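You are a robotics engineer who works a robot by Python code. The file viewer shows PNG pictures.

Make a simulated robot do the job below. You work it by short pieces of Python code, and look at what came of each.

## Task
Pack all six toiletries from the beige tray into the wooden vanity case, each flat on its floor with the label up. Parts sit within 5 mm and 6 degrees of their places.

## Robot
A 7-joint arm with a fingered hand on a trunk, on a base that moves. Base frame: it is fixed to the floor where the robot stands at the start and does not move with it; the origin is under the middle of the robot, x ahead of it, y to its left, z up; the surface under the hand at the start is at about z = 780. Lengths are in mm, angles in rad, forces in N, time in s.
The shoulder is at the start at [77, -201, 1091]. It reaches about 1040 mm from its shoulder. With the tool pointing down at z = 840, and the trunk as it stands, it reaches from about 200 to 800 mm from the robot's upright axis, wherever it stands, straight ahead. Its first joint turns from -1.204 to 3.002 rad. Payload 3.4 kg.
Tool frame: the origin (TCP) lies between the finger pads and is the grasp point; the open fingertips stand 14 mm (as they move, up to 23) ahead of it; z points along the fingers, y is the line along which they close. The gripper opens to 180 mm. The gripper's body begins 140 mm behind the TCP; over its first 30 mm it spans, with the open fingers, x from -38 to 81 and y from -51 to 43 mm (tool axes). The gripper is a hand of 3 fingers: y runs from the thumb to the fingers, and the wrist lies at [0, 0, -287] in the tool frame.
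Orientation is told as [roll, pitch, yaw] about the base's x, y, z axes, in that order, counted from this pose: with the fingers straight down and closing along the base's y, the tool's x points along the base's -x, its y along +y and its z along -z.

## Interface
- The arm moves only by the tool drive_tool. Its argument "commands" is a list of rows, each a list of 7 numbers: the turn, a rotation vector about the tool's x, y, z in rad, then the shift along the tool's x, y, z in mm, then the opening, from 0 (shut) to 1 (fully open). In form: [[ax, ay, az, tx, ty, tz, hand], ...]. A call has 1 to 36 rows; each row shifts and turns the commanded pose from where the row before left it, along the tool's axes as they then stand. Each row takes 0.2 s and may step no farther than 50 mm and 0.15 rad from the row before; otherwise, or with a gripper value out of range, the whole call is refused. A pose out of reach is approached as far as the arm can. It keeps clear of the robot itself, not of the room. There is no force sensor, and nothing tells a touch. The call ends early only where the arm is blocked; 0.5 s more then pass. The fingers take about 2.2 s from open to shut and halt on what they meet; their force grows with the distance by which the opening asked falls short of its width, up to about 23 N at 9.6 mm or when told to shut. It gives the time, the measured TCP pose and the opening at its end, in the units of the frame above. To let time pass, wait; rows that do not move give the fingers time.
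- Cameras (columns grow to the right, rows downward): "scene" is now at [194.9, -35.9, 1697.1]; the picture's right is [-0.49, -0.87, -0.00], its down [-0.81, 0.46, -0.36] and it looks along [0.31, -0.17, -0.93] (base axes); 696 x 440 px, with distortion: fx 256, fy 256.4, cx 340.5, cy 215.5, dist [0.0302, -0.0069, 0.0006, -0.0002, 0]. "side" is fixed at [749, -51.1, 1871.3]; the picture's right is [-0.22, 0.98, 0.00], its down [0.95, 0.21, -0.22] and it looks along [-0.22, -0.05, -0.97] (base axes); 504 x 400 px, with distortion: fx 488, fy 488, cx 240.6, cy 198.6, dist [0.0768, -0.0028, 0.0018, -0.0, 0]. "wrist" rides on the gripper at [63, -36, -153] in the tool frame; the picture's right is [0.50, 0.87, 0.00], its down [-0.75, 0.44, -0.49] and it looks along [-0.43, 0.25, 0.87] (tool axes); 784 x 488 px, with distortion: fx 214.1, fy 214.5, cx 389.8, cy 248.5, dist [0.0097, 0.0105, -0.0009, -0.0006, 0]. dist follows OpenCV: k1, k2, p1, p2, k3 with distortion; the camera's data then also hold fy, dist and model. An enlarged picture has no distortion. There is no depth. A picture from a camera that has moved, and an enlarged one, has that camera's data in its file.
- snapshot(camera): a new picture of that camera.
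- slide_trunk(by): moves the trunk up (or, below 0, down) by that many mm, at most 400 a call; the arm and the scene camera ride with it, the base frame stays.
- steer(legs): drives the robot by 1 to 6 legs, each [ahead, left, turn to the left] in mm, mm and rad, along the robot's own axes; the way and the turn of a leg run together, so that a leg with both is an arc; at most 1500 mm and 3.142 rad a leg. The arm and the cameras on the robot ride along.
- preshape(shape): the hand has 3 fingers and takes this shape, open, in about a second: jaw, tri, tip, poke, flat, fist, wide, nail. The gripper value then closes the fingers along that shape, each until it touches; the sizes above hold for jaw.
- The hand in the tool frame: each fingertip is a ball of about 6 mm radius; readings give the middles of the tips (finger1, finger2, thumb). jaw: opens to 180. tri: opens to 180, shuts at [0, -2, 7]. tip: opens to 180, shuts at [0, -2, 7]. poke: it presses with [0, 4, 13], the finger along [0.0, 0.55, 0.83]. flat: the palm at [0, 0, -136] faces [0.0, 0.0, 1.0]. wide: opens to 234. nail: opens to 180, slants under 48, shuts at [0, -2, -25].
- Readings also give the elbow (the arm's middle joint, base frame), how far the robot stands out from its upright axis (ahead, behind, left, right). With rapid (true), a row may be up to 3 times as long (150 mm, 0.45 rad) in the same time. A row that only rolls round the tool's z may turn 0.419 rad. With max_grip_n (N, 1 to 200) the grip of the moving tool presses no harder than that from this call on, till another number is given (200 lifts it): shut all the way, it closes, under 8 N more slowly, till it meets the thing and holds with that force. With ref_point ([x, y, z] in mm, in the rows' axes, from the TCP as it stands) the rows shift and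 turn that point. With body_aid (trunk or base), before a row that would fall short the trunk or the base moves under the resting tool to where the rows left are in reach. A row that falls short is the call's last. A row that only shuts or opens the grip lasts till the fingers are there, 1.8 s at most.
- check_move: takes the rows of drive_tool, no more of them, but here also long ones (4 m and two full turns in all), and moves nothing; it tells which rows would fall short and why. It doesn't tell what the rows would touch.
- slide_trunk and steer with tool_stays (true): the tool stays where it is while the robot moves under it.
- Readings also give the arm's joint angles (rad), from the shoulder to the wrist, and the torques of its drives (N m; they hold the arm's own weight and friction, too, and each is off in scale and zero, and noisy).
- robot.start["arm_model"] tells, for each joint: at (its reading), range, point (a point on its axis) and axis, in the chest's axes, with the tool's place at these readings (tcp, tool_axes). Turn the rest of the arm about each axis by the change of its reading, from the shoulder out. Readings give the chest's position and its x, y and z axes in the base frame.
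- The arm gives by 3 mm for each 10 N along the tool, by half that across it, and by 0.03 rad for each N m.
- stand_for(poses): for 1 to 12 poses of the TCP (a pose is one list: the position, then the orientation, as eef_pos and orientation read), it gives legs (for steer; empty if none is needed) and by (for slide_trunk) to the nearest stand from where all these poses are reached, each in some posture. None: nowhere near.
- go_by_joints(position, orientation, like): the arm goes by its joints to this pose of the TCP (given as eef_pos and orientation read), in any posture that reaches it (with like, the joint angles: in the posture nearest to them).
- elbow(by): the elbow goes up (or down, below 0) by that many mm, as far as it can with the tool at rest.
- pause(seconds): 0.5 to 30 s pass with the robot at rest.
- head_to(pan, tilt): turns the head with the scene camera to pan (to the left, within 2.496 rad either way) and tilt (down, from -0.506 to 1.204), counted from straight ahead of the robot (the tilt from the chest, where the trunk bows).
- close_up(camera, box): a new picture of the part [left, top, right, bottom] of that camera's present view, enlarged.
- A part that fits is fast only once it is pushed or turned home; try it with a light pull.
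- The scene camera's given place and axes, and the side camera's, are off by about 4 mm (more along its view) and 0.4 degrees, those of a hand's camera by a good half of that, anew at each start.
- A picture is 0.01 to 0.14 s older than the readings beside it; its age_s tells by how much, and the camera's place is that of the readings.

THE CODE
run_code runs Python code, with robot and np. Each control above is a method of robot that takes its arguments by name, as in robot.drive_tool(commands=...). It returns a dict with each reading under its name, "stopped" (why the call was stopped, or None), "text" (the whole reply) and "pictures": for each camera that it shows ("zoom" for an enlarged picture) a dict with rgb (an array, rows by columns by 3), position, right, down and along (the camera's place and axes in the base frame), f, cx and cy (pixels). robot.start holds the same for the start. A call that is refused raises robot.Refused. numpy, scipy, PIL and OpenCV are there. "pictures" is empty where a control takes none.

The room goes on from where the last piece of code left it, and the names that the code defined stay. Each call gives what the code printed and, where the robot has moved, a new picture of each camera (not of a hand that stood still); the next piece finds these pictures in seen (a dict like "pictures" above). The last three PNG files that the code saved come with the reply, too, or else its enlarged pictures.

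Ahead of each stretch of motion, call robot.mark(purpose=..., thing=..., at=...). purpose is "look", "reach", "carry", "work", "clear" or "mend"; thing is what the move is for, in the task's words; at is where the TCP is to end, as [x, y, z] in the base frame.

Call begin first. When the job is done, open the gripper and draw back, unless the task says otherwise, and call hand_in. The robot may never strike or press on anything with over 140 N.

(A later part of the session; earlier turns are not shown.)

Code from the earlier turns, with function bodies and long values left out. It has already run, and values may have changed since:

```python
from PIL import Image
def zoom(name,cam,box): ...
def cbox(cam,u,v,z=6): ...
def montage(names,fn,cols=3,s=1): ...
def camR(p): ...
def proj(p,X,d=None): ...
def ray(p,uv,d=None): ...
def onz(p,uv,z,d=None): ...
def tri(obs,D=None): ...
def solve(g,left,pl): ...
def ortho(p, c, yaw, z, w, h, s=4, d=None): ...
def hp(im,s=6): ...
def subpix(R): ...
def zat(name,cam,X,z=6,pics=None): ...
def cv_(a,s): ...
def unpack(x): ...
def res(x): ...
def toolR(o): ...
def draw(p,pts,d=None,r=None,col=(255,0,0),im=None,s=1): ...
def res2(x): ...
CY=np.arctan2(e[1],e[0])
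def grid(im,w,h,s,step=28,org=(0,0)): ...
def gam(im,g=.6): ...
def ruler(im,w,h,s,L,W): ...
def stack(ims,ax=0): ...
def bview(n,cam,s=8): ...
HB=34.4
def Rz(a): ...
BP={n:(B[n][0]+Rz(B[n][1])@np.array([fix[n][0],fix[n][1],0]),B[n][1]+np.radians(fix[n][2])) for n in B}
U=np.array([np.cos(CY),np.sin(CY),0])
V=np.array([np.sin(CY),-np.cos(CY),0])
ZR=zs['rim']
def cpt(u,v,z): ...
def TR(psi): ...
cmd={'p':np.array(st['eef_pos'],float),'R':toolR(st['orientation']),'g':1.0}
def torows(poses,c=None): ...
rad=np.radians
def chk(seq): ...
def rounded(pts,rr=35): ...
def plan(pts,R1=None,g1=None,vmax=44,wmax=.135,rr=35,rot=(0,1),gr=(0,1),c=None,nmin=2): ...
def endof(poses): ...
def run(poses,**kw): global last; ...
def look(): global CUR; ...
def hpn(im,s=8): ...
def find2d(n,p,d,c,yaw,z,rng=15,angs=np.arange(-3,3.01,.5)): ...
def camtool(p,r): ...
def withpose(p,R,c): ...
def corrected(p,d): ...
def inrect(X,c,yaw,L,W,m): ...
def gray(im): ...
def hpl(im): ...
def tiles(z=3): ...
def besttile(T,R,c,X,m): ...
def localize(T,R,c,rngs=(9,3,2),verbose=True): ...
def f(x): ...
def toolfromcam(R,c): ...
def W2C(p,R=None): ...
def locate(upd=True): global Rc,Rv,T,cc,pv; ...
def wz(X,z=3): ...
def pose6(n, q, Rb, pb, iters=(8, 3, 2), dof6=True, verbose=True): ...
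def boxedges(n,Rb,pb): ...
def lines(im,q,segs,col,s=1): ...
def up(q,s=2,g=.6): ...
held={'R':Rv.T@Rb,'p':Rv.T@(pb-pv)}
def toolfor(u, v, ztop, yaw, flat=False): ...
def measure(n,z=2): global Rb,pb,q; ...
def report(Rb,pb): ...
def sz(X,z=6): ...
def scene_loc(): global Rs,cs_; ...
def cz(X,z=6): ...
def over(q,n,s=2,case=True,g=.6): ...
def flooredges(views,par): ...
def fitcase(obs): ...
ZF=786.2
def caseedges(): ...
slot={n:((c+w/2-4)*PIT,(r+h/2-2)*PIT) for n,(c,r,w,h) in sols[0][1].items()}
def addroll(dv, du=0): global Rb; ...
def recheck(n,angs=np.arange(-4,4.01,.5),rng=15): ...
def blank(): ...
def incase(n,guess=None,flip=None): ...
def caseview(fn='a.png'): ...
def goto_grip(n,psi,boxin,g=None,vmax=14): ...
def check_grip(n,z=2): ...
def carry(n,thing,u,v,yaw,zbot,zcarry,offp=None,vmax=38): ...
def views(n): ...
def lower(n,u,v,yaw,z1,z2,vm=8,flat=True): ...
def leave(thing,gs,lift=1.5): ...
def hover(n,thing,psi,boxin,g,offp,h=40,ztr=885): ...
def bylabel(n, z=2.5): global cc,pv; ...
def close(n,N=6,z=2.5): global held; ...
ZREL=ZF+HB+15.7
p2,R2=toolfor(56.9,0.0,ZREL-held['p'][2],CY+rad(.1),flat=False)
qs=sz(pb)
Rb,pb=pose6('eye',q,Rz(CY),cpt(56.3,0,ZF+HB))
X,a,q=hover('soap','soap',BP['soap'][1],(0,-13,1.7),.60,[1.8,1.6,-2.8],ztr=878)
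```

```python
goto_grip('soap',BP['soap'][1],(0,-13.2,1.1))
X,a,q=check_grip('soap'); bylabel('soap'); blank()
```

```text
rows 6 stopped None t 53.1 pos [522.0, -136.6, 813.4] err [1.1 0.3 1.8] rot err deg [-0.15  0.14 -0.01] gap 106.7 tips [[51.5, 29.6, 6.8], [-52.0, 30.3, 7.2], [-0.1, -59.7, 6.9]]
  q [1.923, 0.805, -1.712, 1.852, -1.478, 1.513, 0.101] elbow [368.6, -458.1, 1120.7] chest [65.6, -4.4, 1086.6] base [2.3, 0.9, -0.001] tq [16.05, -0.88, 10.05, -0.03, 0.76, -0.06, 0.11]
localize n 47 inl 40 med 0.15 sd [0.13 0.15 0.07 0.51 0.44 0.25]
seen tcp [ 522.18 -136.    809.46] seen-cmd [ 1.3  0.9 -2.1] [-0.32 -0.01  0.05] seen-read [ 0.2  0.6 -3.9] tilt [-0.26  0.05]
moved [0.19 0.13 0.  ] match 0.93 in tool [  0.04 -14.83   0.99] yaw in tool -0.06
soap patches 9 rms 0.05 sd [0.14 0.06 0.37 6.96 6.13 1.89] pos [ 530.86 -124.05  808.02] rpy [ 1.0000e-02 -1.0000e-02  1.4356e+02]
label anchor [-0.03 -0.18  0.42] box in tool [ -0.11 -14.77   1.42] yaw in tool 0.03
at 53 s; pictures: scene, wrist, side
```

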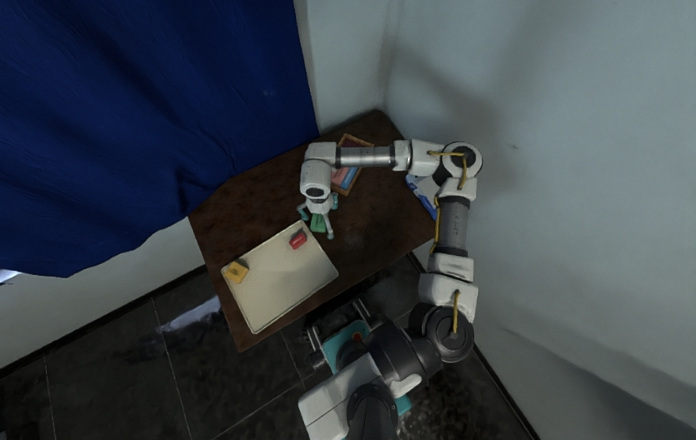

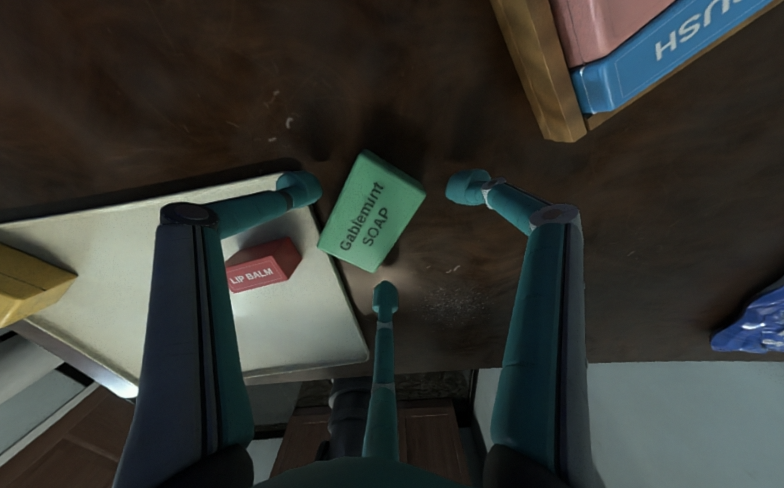

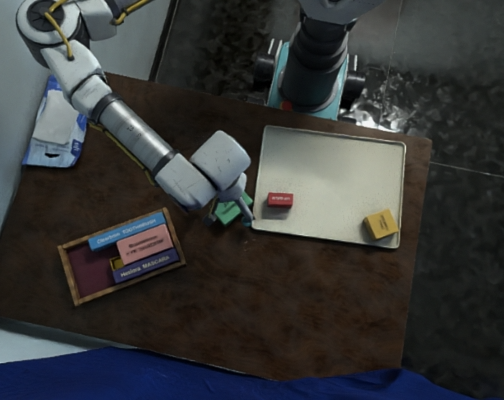

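```python
close('soap',6,3)
Image.fromarray(over(q,'soap',2,False,.6)).save('a.png')
```

```text
rows 2 stopped None t 55.2 pos [522.0, -136.6, 812.9] err [1.1 0.3 1.3] rot err deg [-0.15  0.14 -0.01] gap 69.6 tips [[32.0, 21.3, 7.4], [-31.6, 20.2, 6.2], [-0.3, -43.5, 7.4]]
  q [1.923, 0.805, -1.712, 1.852, -1.48, 1.513, 0.101] elbow [368.6, -458.1, 1120.7] chest [65.7, -4.4, 1086.5] base [2.3, 0.9, -0.001] tq [16.68, -1.43, 9.95, -0.07, 0.93, -0.04, 0.17]
soap patches 9 rms 0.04 sd [0.16 0.06 0.39 6.87 6.3  2.  ] pos [ 527.89 -125.98  808.8 ] rpy [-1.0000e-02 -1.0000e-01  1.4298e+02]
in tool [ -1.44 -11.62   1.07] change [-1.32  3.16 -0.34] [ 0.01 -0.1   0.53]
top u,v 262.42 -24.58  bottom u,v 262.47 -24.60  bottom above floor -11.80 yaw 19.48
at 55 s; pictures: scene, wrist, side, a.png
```

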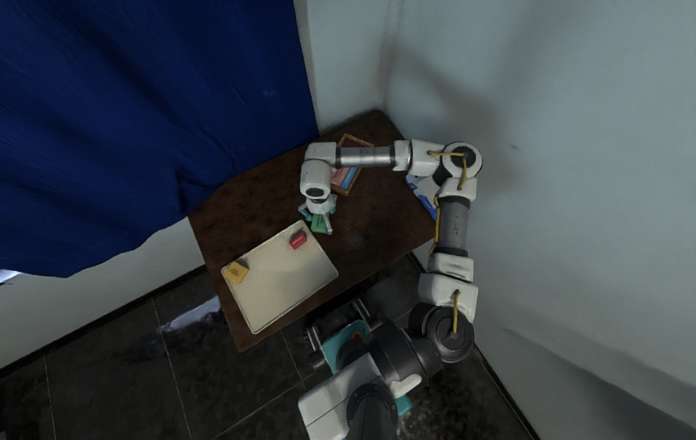

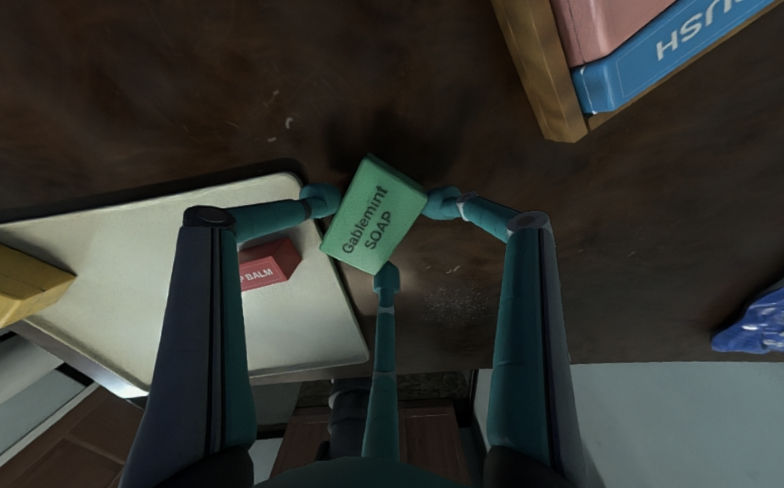

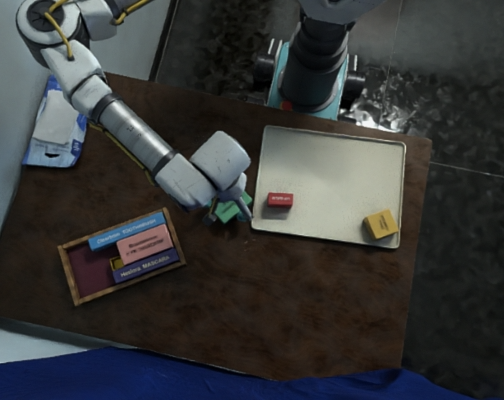

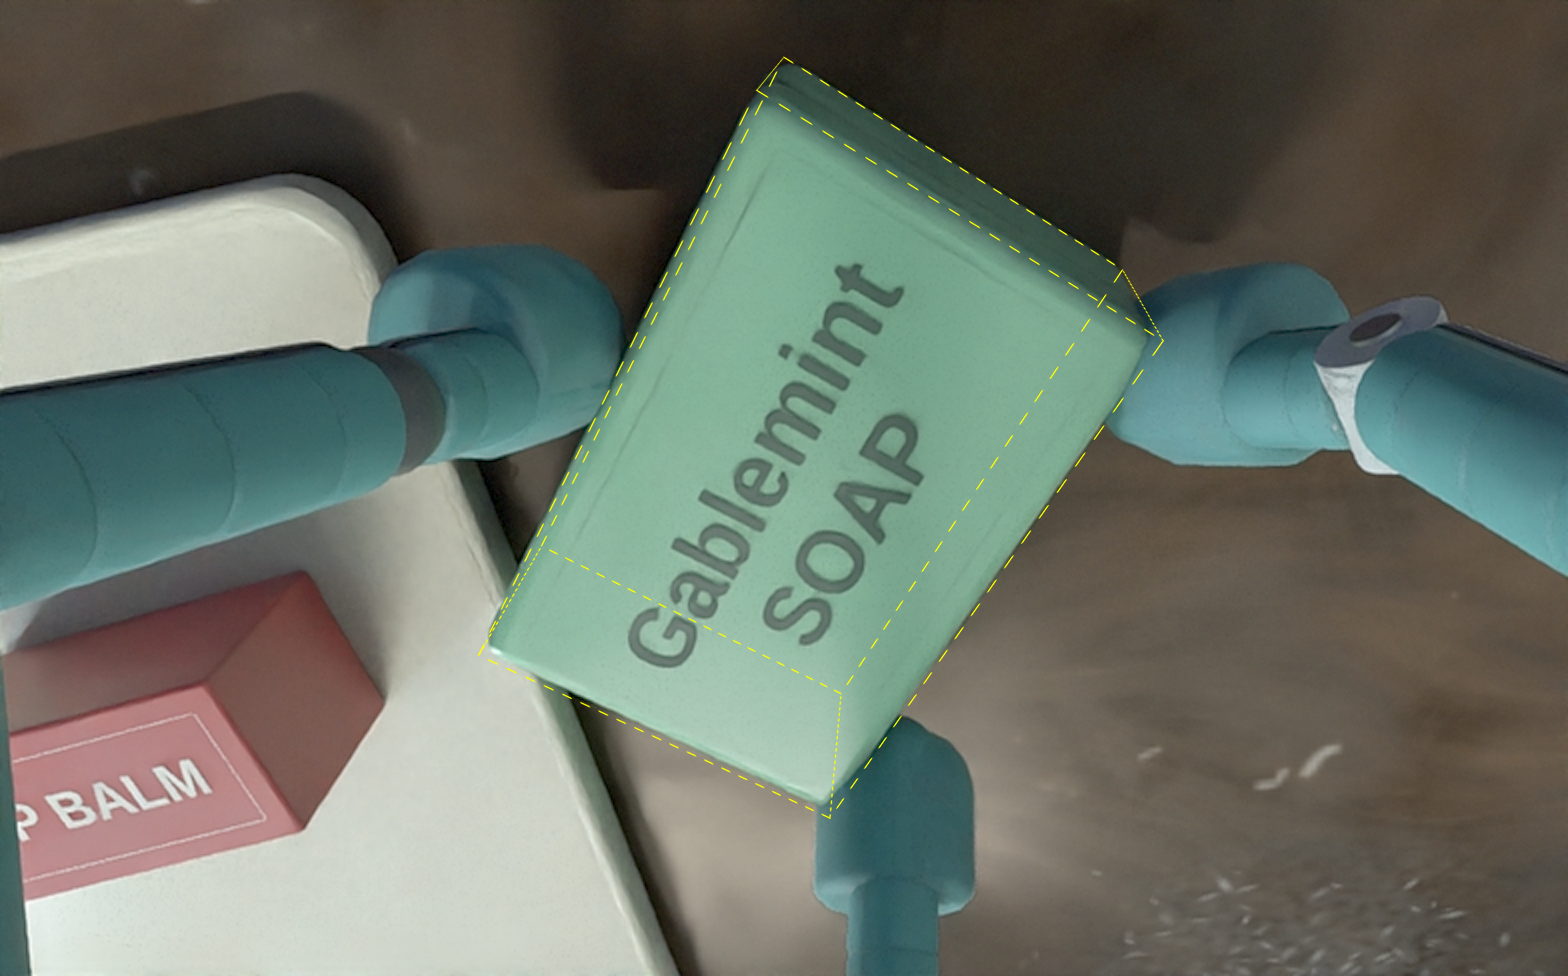

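```python
carry('soap','soap',-70.4,27.0,CY,ZF+HB+4,842,offp=[2.6,-1.0,-1.8],vmax=34)
views('soap')
```

```text
rows 15 stopped None t 58.7 pos [744.6, -382.9, 865.2] err [ 1.4 -1.2  3.3] rot err deg [ 0.1  -0.04 -0.12] gap 69.4 tips [[31.0, 18.9, 6.6], [-31.6, 18.5, 6.3], [0.5, -45.3, 7.4]]
  q [1.913, 0.714, -1.689, 0.766, -1.478, 1.628, -0.545] elbow [382.7, -428.7, 1132.2] chest [64.4, -6.0, 1092.0] base [2.3, 0.9, -0.001] tq [21.04, -1.18, 7.93, -0.32, 0.92, -0.11, 0.26]
localize n 76 inl 72 med 0.14 sd [0.1  0.15 0.08 0.4  0.37 0.19]
seen tcp [ 747.32 -382.73  860.91] seen-cmd [ 4.1 -1.  -1. ] [ 0.02 -0.05 -0.12] seen-read [ 2.7  0.2 -4.3] tilt [0.15 0.22]
soap patches 9 rms 0.05 sd [0.12 0.1  0.36 6.98 6.99 2.04] pos [ 757.52 -373.44  859.25] rpy [ -0.41   0.41 123.04]
in tool [ -2.01 -13.65   1.73] change [-0.58 -2.03  0.65] [0.04 0.38 0.34]
top u,v -70.67 30.34  bottom u,v -70.92 30.58  bottom above floor 38.65 yaw -0.46
localize n 254 inl 248 med 0.16 sd [0.32 0.26 0.21 0.32 0.29 0.07]
at 59 s; pictures: scene, wrist, side, a.png, b.png, c.png
```

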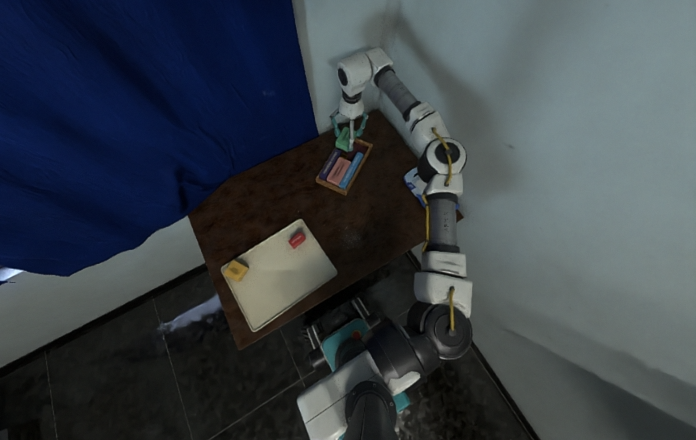

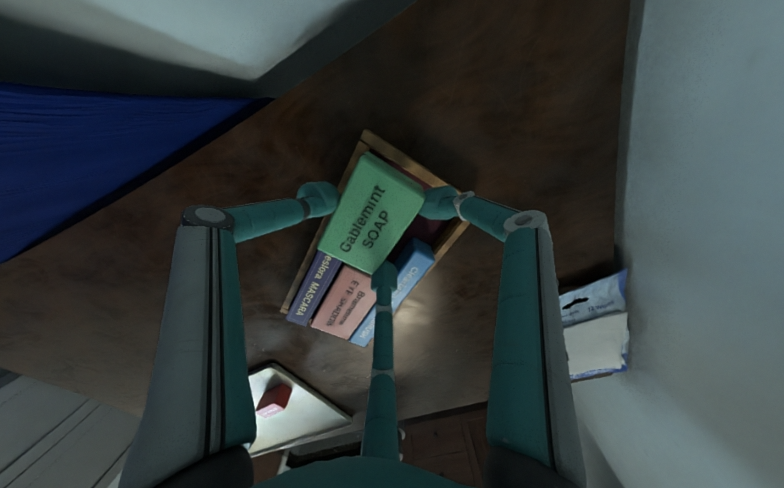

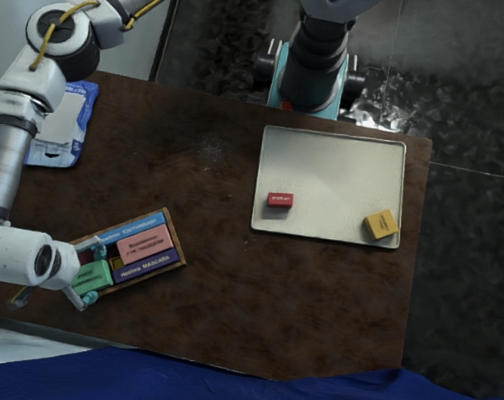

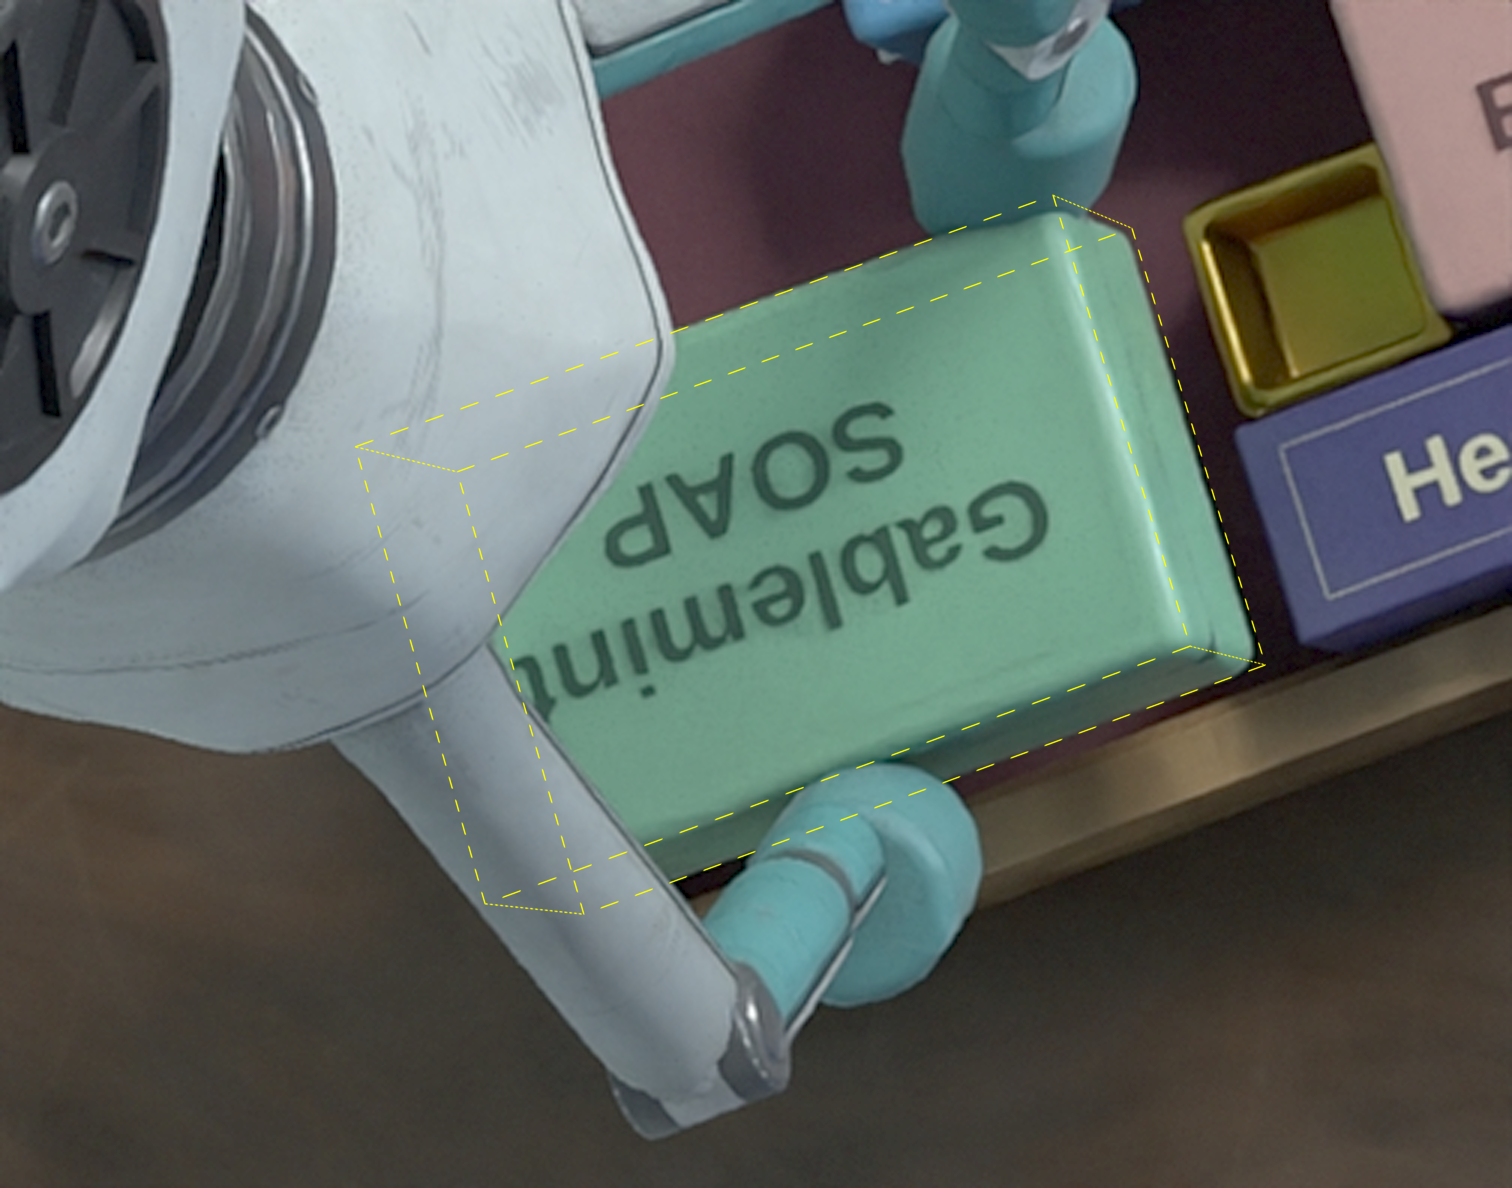

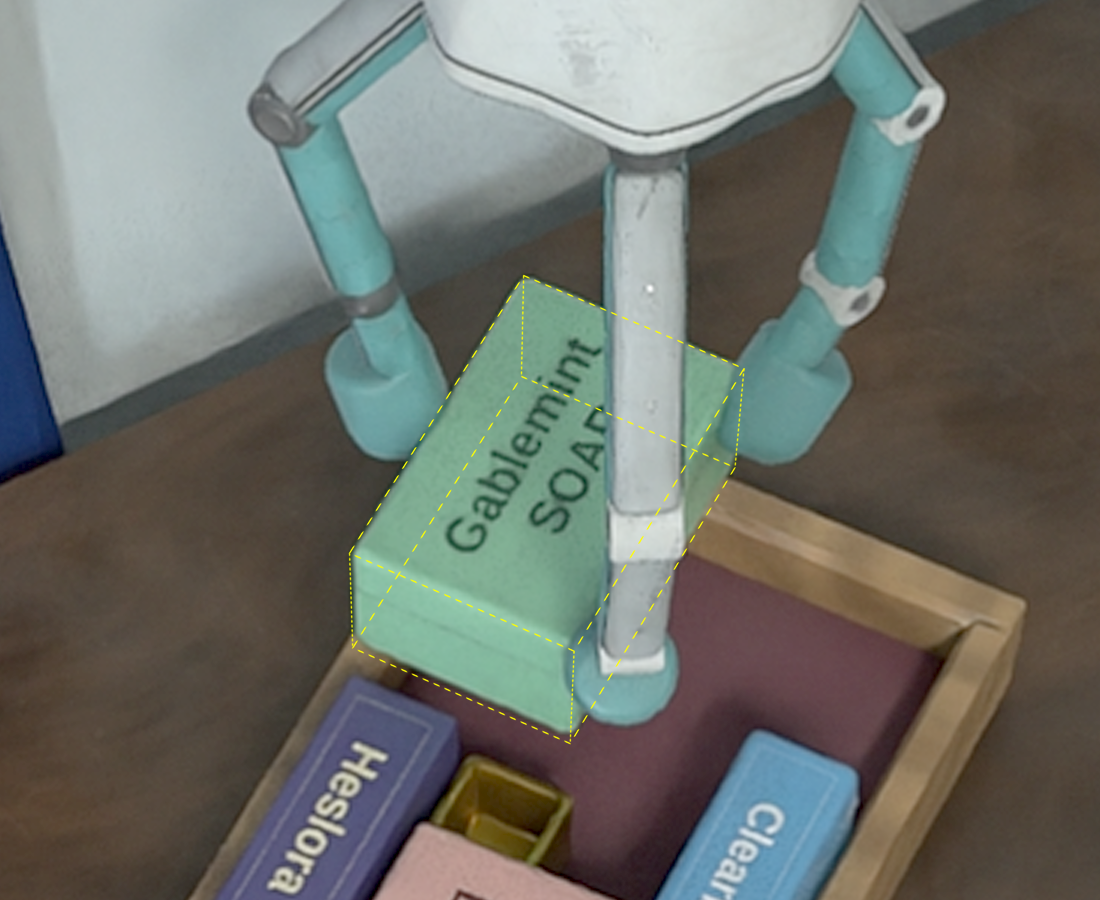

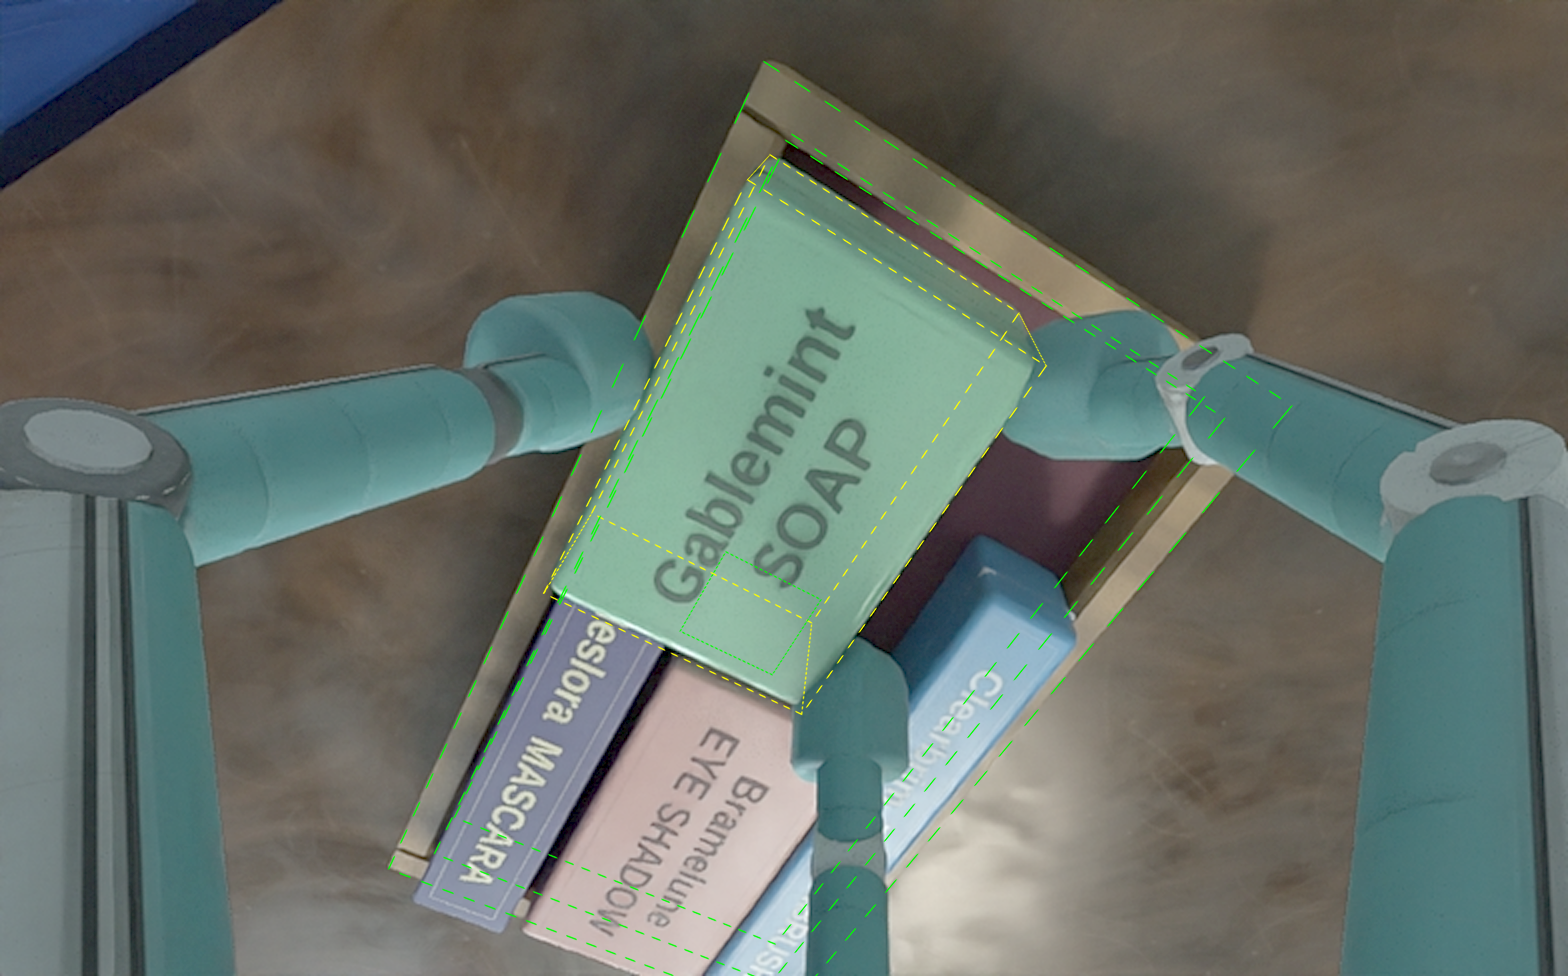

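```python
lower('soap',-70.2,27.9,CY,ZF+HB+2,ZR+7,flat=False)
qs=sz(pb); Image.fromarray(over(qs,'soap',2,False)).save('a.png'); Image.fromarray(over(wz(pb,3),'soap',2,True,.5)).save('b.png')
```

```text
rows 4 stopped None t 60.0 pos [742.1, -382.5, 851.8] err [1.1 0.3 3.4] rot err deg [-0.32 -0.36  0.05] gap 69.3 tips [[31.0, 18.9, 6.6], [-31.6, 18.5, 6.3], [0.5, -45.3, 7.4]]
  q [1.899, 0.728, -1.693, 0.798, -1.489, 1.607, -0.538] elbow [386.6, -431.8, 1130.1] chest [64.4, -5.9, 1092.0] base [2.3, 0.9, -0.001] tq [20.59, -1.04, 7.97, 0.11, 0.98, -0.16, 0.2]
localize n 72 inl 70 med 0.13 sd [0.1  0.13 0.08 0.41 0.33 0.19]
seen tcp [ 744.9  -384.06  848.23] seen-cmd [ 3.9 -1.3 -0.2] [-0.42 -0.33 -0.08] seen-read [ 2.8 -1.6 -3.6] tilt [ 0.28 -0.45]
soap patches 9 rms 0.07 sd [0.12 0.1  0.37 7.05 6.13 2.12] pos [ 755.03 -374.72  846.57] rpy [-1.200e-01  1.070e+00  1.236e+02]
in tool [ -2.   -13.64   1.64] change [ 0.02  0.   -0.09] [-0.03  0.02 -0.06]
top u,v -70.36 27.56  bottom u,v -71.00 27.63  bottom above floor 25.97 yaw 0.10
at 60 s; pictures: scene, wrist, side, a.png, b.png
```

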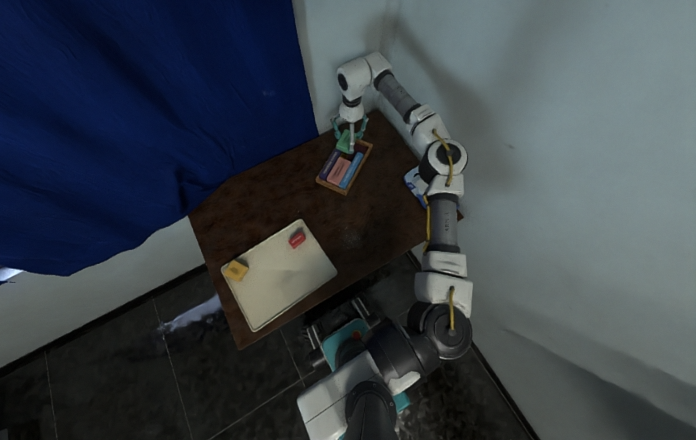

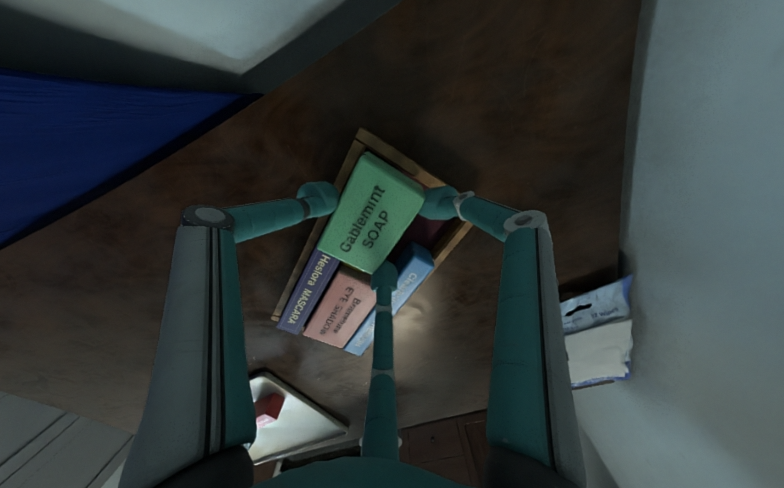

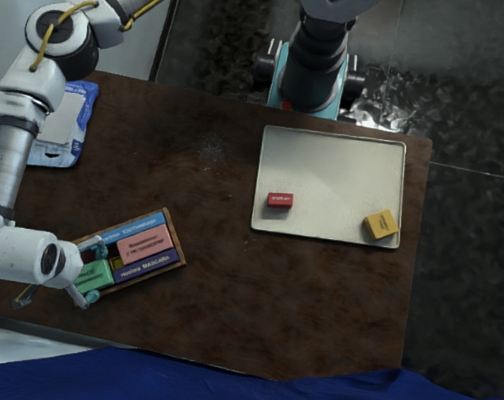

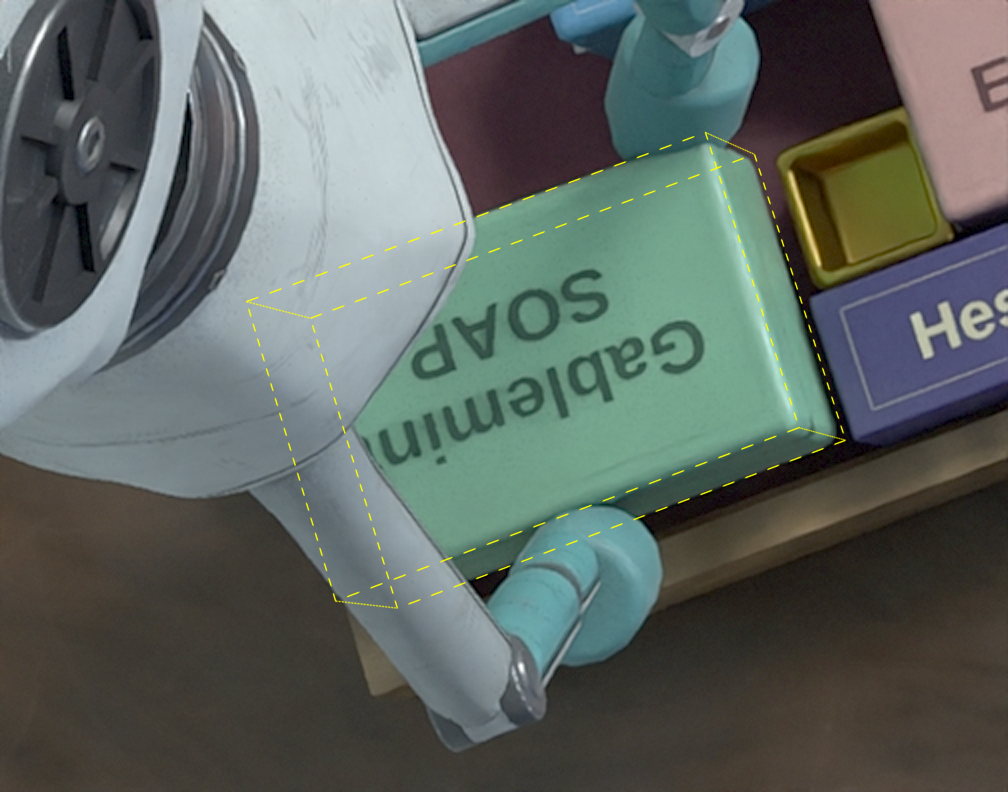

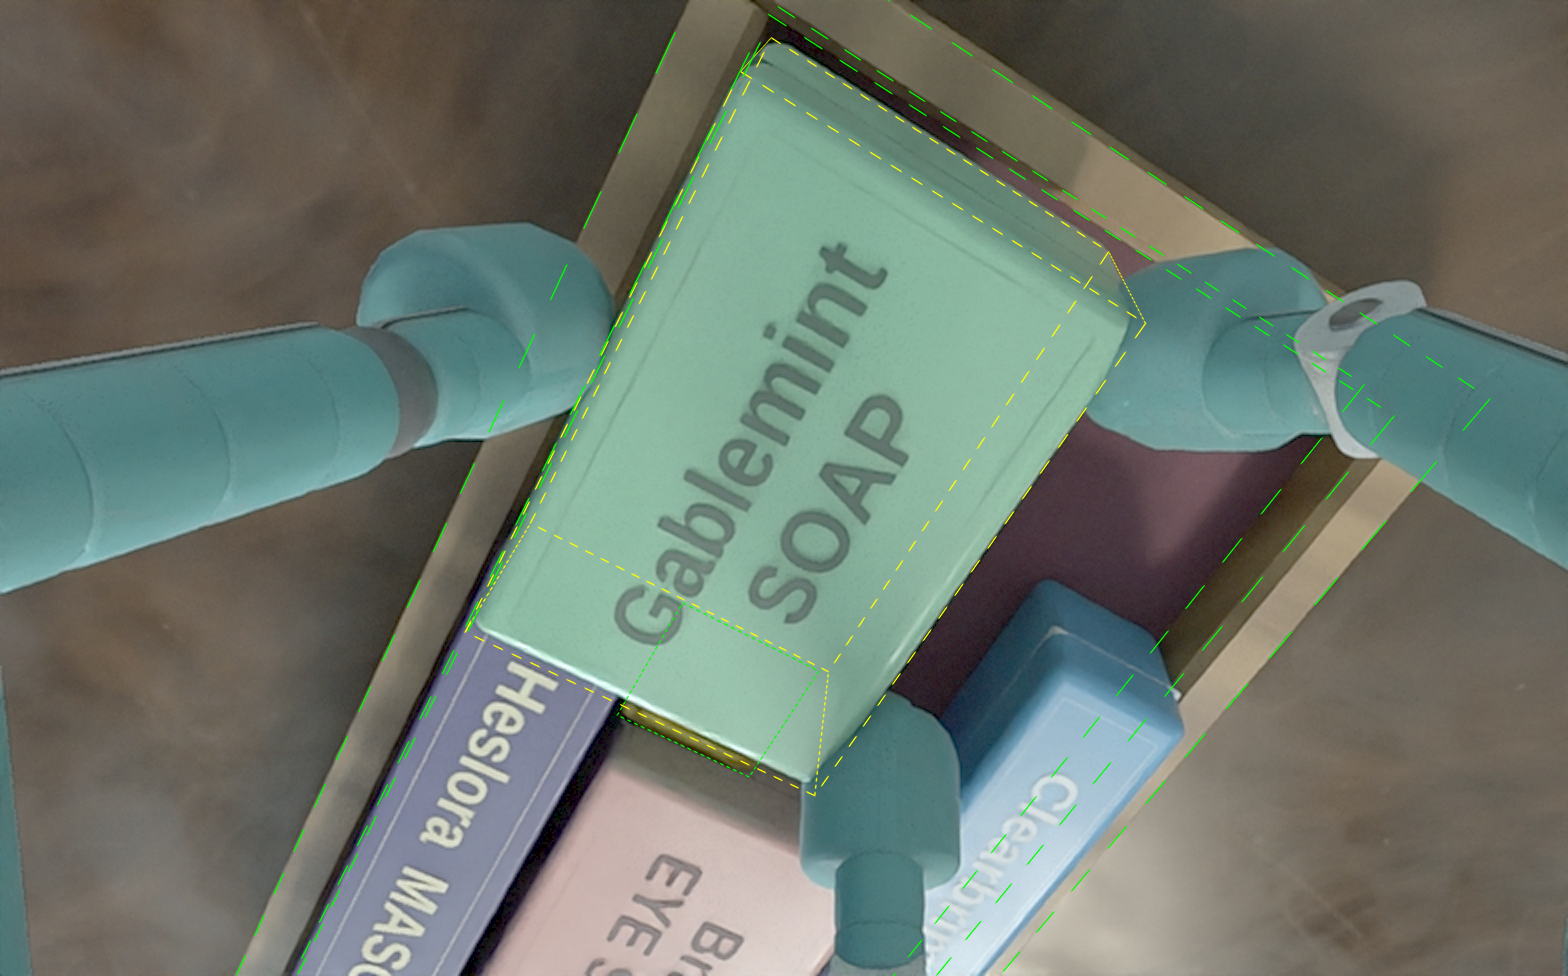

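```python
p1,R1=toolfor(-70.1,27.9,ZF+HB+12,CY,flat=True); p2,_=toolfor(-70.3,29.0,ZF+HB+0.4,CY,flat=True)
r=run(plan([p1,p2],R1,None,vmax=6,rr=4,rot=(0,.35))); locate(); measure('soap'); X,a,mx=recheck('pow'); blank()
```

```text
rows 8 stopped None t 61.9 pos [742.4, -382.7, 825.5] err [ 0.3 -0.8  2.7] rot err deg [-0.19 -0.32  0.1 ] gap 69.4 tips [[31.0, 18.9, 6.6], [-31.6, 18.5, 6.3], [0.5, -45.3, 7.4]]
  q [1.855, 0.723, -1.688, 0.777, -1.478, 1.58, -0.552] elbow [385.6, -434.2, 1112.6] chest [64.4, -6.0, 1092.0] base [2.3, 0.9, -0.001] tq [20.83, -0.33, 7.71, 0.2, 1.08, -0.1, 0.29]
localize n 59 inl 55 med 0.14 sd [0.11 0.16 0.08 0.46 0.46 0.25]
seen tcp [ 745.31 -383.27  821.74] seen-cmd [ 3.2 -1.3 -1.1] [-0.32 -0.38  0.03] seen-read [ 2.9 -0.6 -3.8] tilt [-0.36  0.48]
soap patches 9 rms 0.07 sd [0.13 0.11 0.38 7.09 6.28 2.14] pos [ 755.45 -373.9   820.18] rpy [-4.000e-02 -1.100e-01  1.236e+02]
in tool [ -1.98 -13.66   1.58] change [ 0.02 -0.02 -0.05] [-0.05 -0.05  0.  ]
top u,v -69.91 28.35  bottom u,v -69.85 28.38  bottom above floor -0.42 yaw 0.11
recheck pow 0.98 [-0. -0.  0.] -0.0
at 62 s; pictures: scene, wrist, side
```

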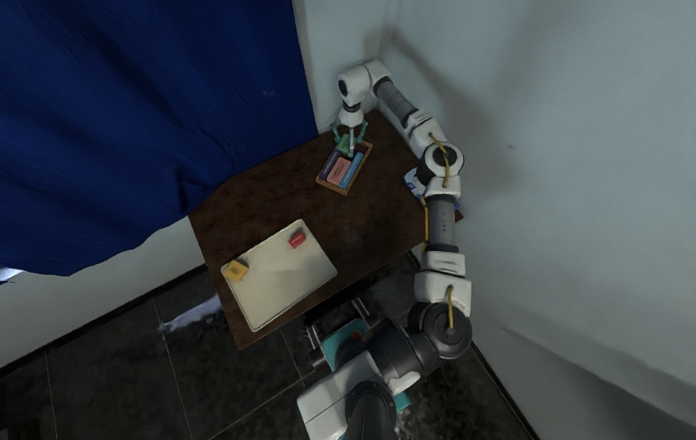

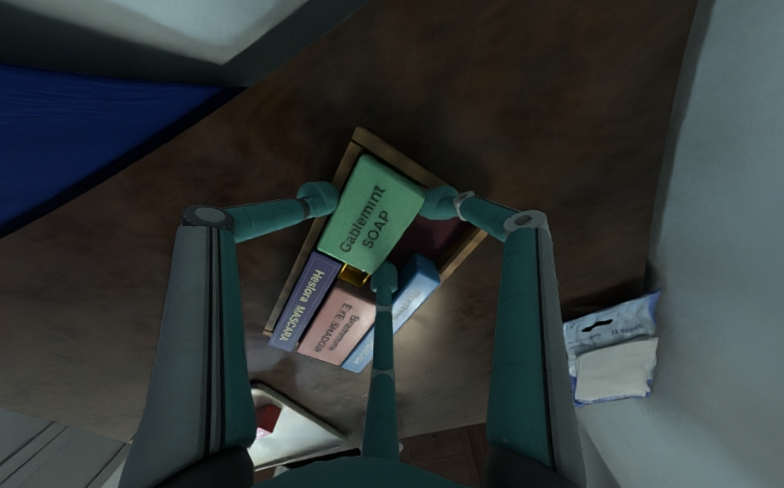

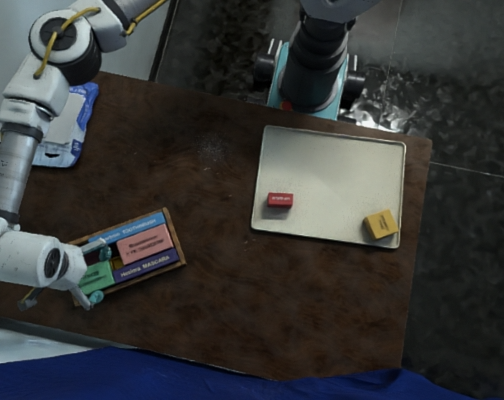

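```python
p1=cmd['p']+V*1.5-U*.4+[0,0,.4]
run([(p1,cmd['R'],0)])
leave('soap',[.38,.42,.45],lift=1.0)
X,a,q=hover('pow','face powder',BP['pow'][1],(0,5,1.7),.52,[1.6,4,-3.2])
bylabel('pow')
for n in ['tooth','masc','eye','soap']: incase(n)
caseview()
```

```text
rows 1 stopped None t 62.8 pos [744.3, -382.3, 824.5] err [ 0.7 -0.9  1.3] rot err deg [-0.12 -0.21 -0.02] gap 69.3 tips [[31.0, 18.9, 6.6], [-31.6, 18.5, 6.3], [-0.3, -44.3, 6.2]]
  q [1.854, 0.714, -1.688, 0.757, -1.477, 1.583, -0.56] elbow [388.2, -431.2, 1113.6] chest [64.2, -6.0, 1092.0] base [2.3, 0.9, -0.001] tq [21.0, -1.79, 8.4, -0.6, 1.28, -0.48, 0.2]
rows 3 stopped None t 64.3 pos [744.4, -382.1, 824.9] err [ 0.8 -0.7  0.7] rot err deg [-0.09 -0.26  0.1 ] gap 80.1 tips [[39.1, 23.8, 6.6], [-40.3, 23.2, 7.9], [0.4, -47.6, 6.4]]
  q [1.854, 0.714, -1.686, 0.761, -1.477, 1.581, -0.559] elbow [388.2, -431.2, 1113.6] chest [64.2, -5.9, 1092.0] base [2.3, 0.9, -0.001] tq [20.74, -0.51, 7.51, -0.34, 0.92, 0.03, 0.1]
rows 19 stopped None t 68.7 pos [502.8, 201.7, 858.0] err [ 0.3 -0.6  0.6] rot err deg [-0.22 -0.16  0.05] gap 91.8 tips [[45.2, 26.0, 7.2], [-45.5, 25.9, 6.7], [0.1, -52.0, 7.3]]
  q [2.005, -0.052, -1.728, 1.321, -1.302, 1.471, 2.339] elbow [450.2, -151.1, 1174.6] chest [63.1, -0.5, 1092.2] base [2.3, 0.8, -0.001] tq [18.15, 2.67, 9.34, -1.69, 0.87, -0.09, 0.21]
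localize n 42 inl 41 med 0.12 sd [0.17 0.34 0.24 0.89 0.76 0.52]
seen tcp [502.24 206.14 853.9 ] seen-cmd [-0.3  3.8 -3.5] [-0.27  0.05  0.11] seen-read [-0.6  4.4 -4.1] tilt [-0.1  -0.12]
moved [-0.13  0.28  0.  ] match 0.95 in tool [-1.86  4.45 41.36] yaw in tool -0.26
pow patches 6 rms 0.04 sd [0.15 0.27 0.77 7.56 7.54 3.74] pos [501.3  210.81 812.54] rpy [-1.000e-02  8.000e-02  3.253e+01]
label anchor [ 0.15 -0.28 -0.  ] box in tool [-1.85  4.46 41.36] yaw in tool -0.25
in case tooth match 0.97 u,v 28.83 -43.03  off nominal 0.68 -0.81 yaw 0.32
in case masc match 0.98 u,v 43.47 42.95  off nominal 1.25 0.72 yaw 0.31
in case eye match 0.96 u,v 55.39 -1.92  off nominal -0.91 -1.92 yaw 0.38
in case soap match 0.97 u,v -70.80 29.37  off nominal -0.43 1.22 yaw 0.05
at 69 s; pictures: scene, wrist, side, a.png
```

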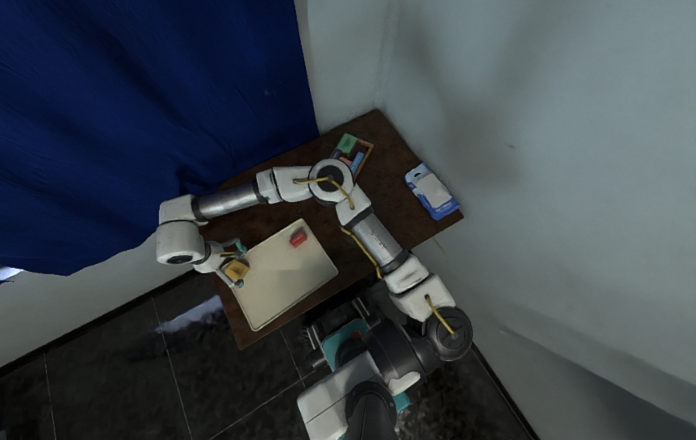

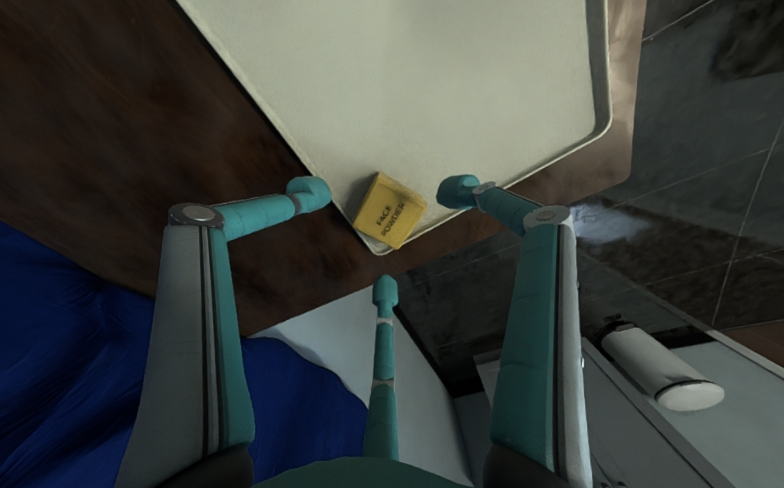

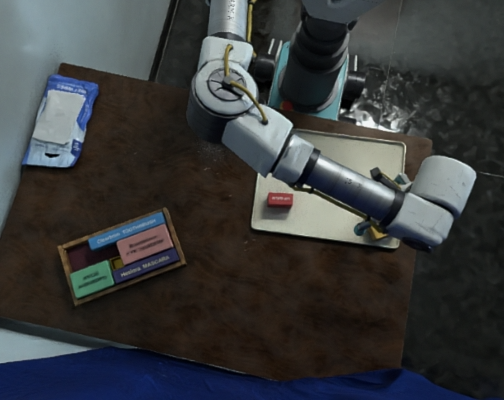

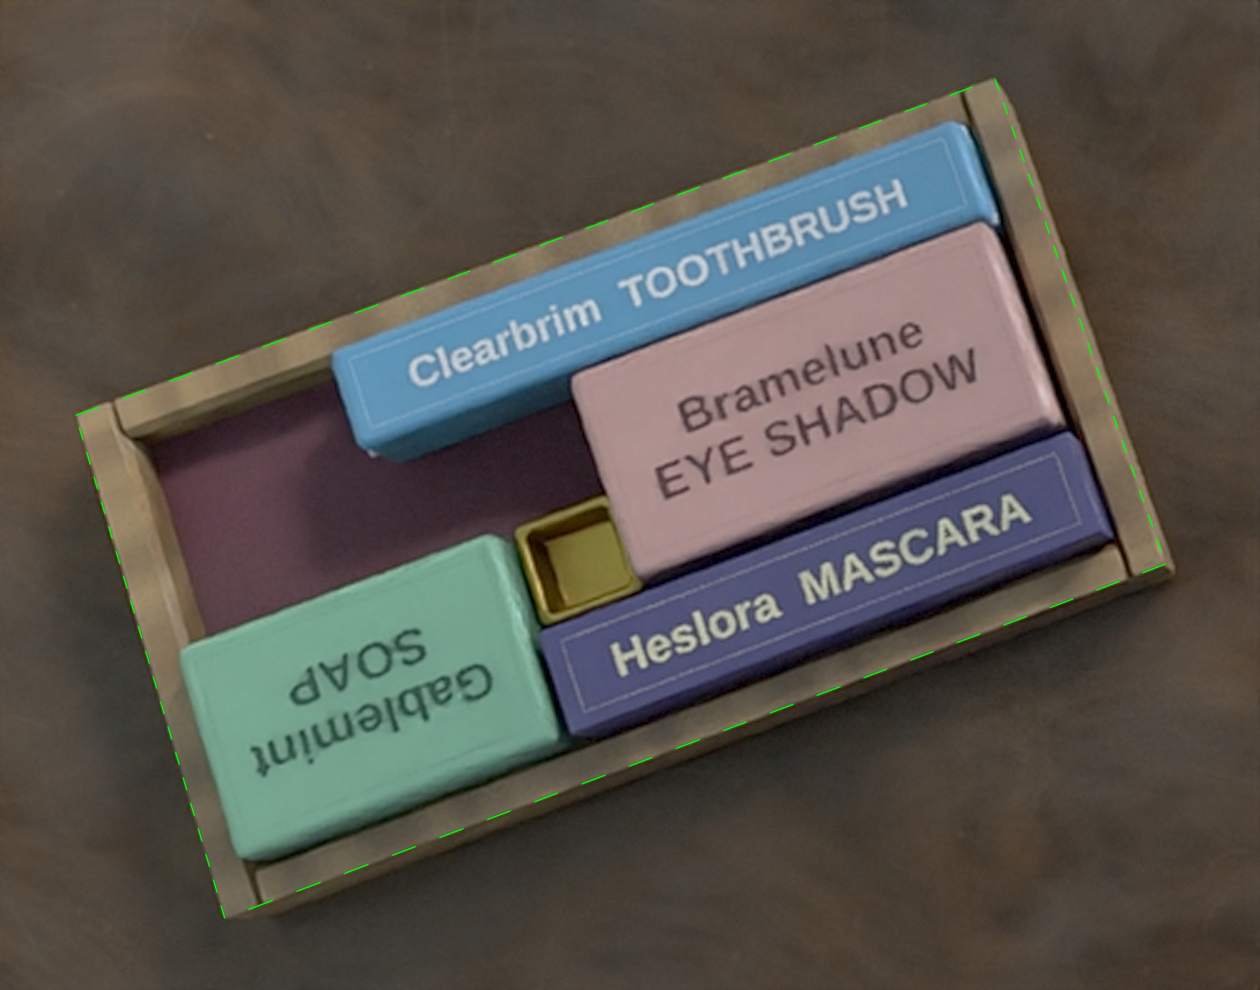

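```python
goto_grip('pow',BP['pow'][1],(0,5,1.3))
X,a,q=check_grip('pow'); bylabel('pow',3); blank()
```

```text
rows 6 stopped None t 70.3 pos [505.2, 202.9, 819.3] err [0.9 0.1 1.9] rot err deg [-0.34 -0.06  0.16] gap 91.8 tips [[45.2, 26.0, 7.2], [-45.5, 25.9, 6.7], [0.1, -52.0, 7.3]]
  q [1.955, -0.058, -1.765, 1.321, -1.342, 1.424, 2.342] elbow [453.7, -145.7, 1156.5] chest [63.2, -0.6, 1092.2] base [2.3, 0.9, -0.001] tq [18.88, 2.35, 9.38, -1.34, 0.76, -0.03, 0.17]
localize n 25 inl 24 med 0.17 sd [0.28 0.53 0.32 1.53 1.53 1.06]
seen tcp [504.19 206.24 815.6 ] seen-cmd [-0.1  3.5 -1.8] [-0.33  0.09  0.28] seen-read [-1.   3.3 -3.7] tilt [-0.04 -0.06]
moved [-0.23  0.03  0.  ] match 0.95 in tool [0.15 5.23 3.06] yaw in tool -0.25
pow patches 6 rms 0.01 sd [0.13 0.26 0.62 7.32 7.15 3.68] pos [501.24 210.55 812.68] rpy [-3.000e-02 -4.000e-02  3.251e+01]
label anchor [ 0.21 -0.02 -0.14] box in tool [0.14 5.22 2.92] yaw in tool -0.32
at 70 s; pictures: scene, wrist, side
```

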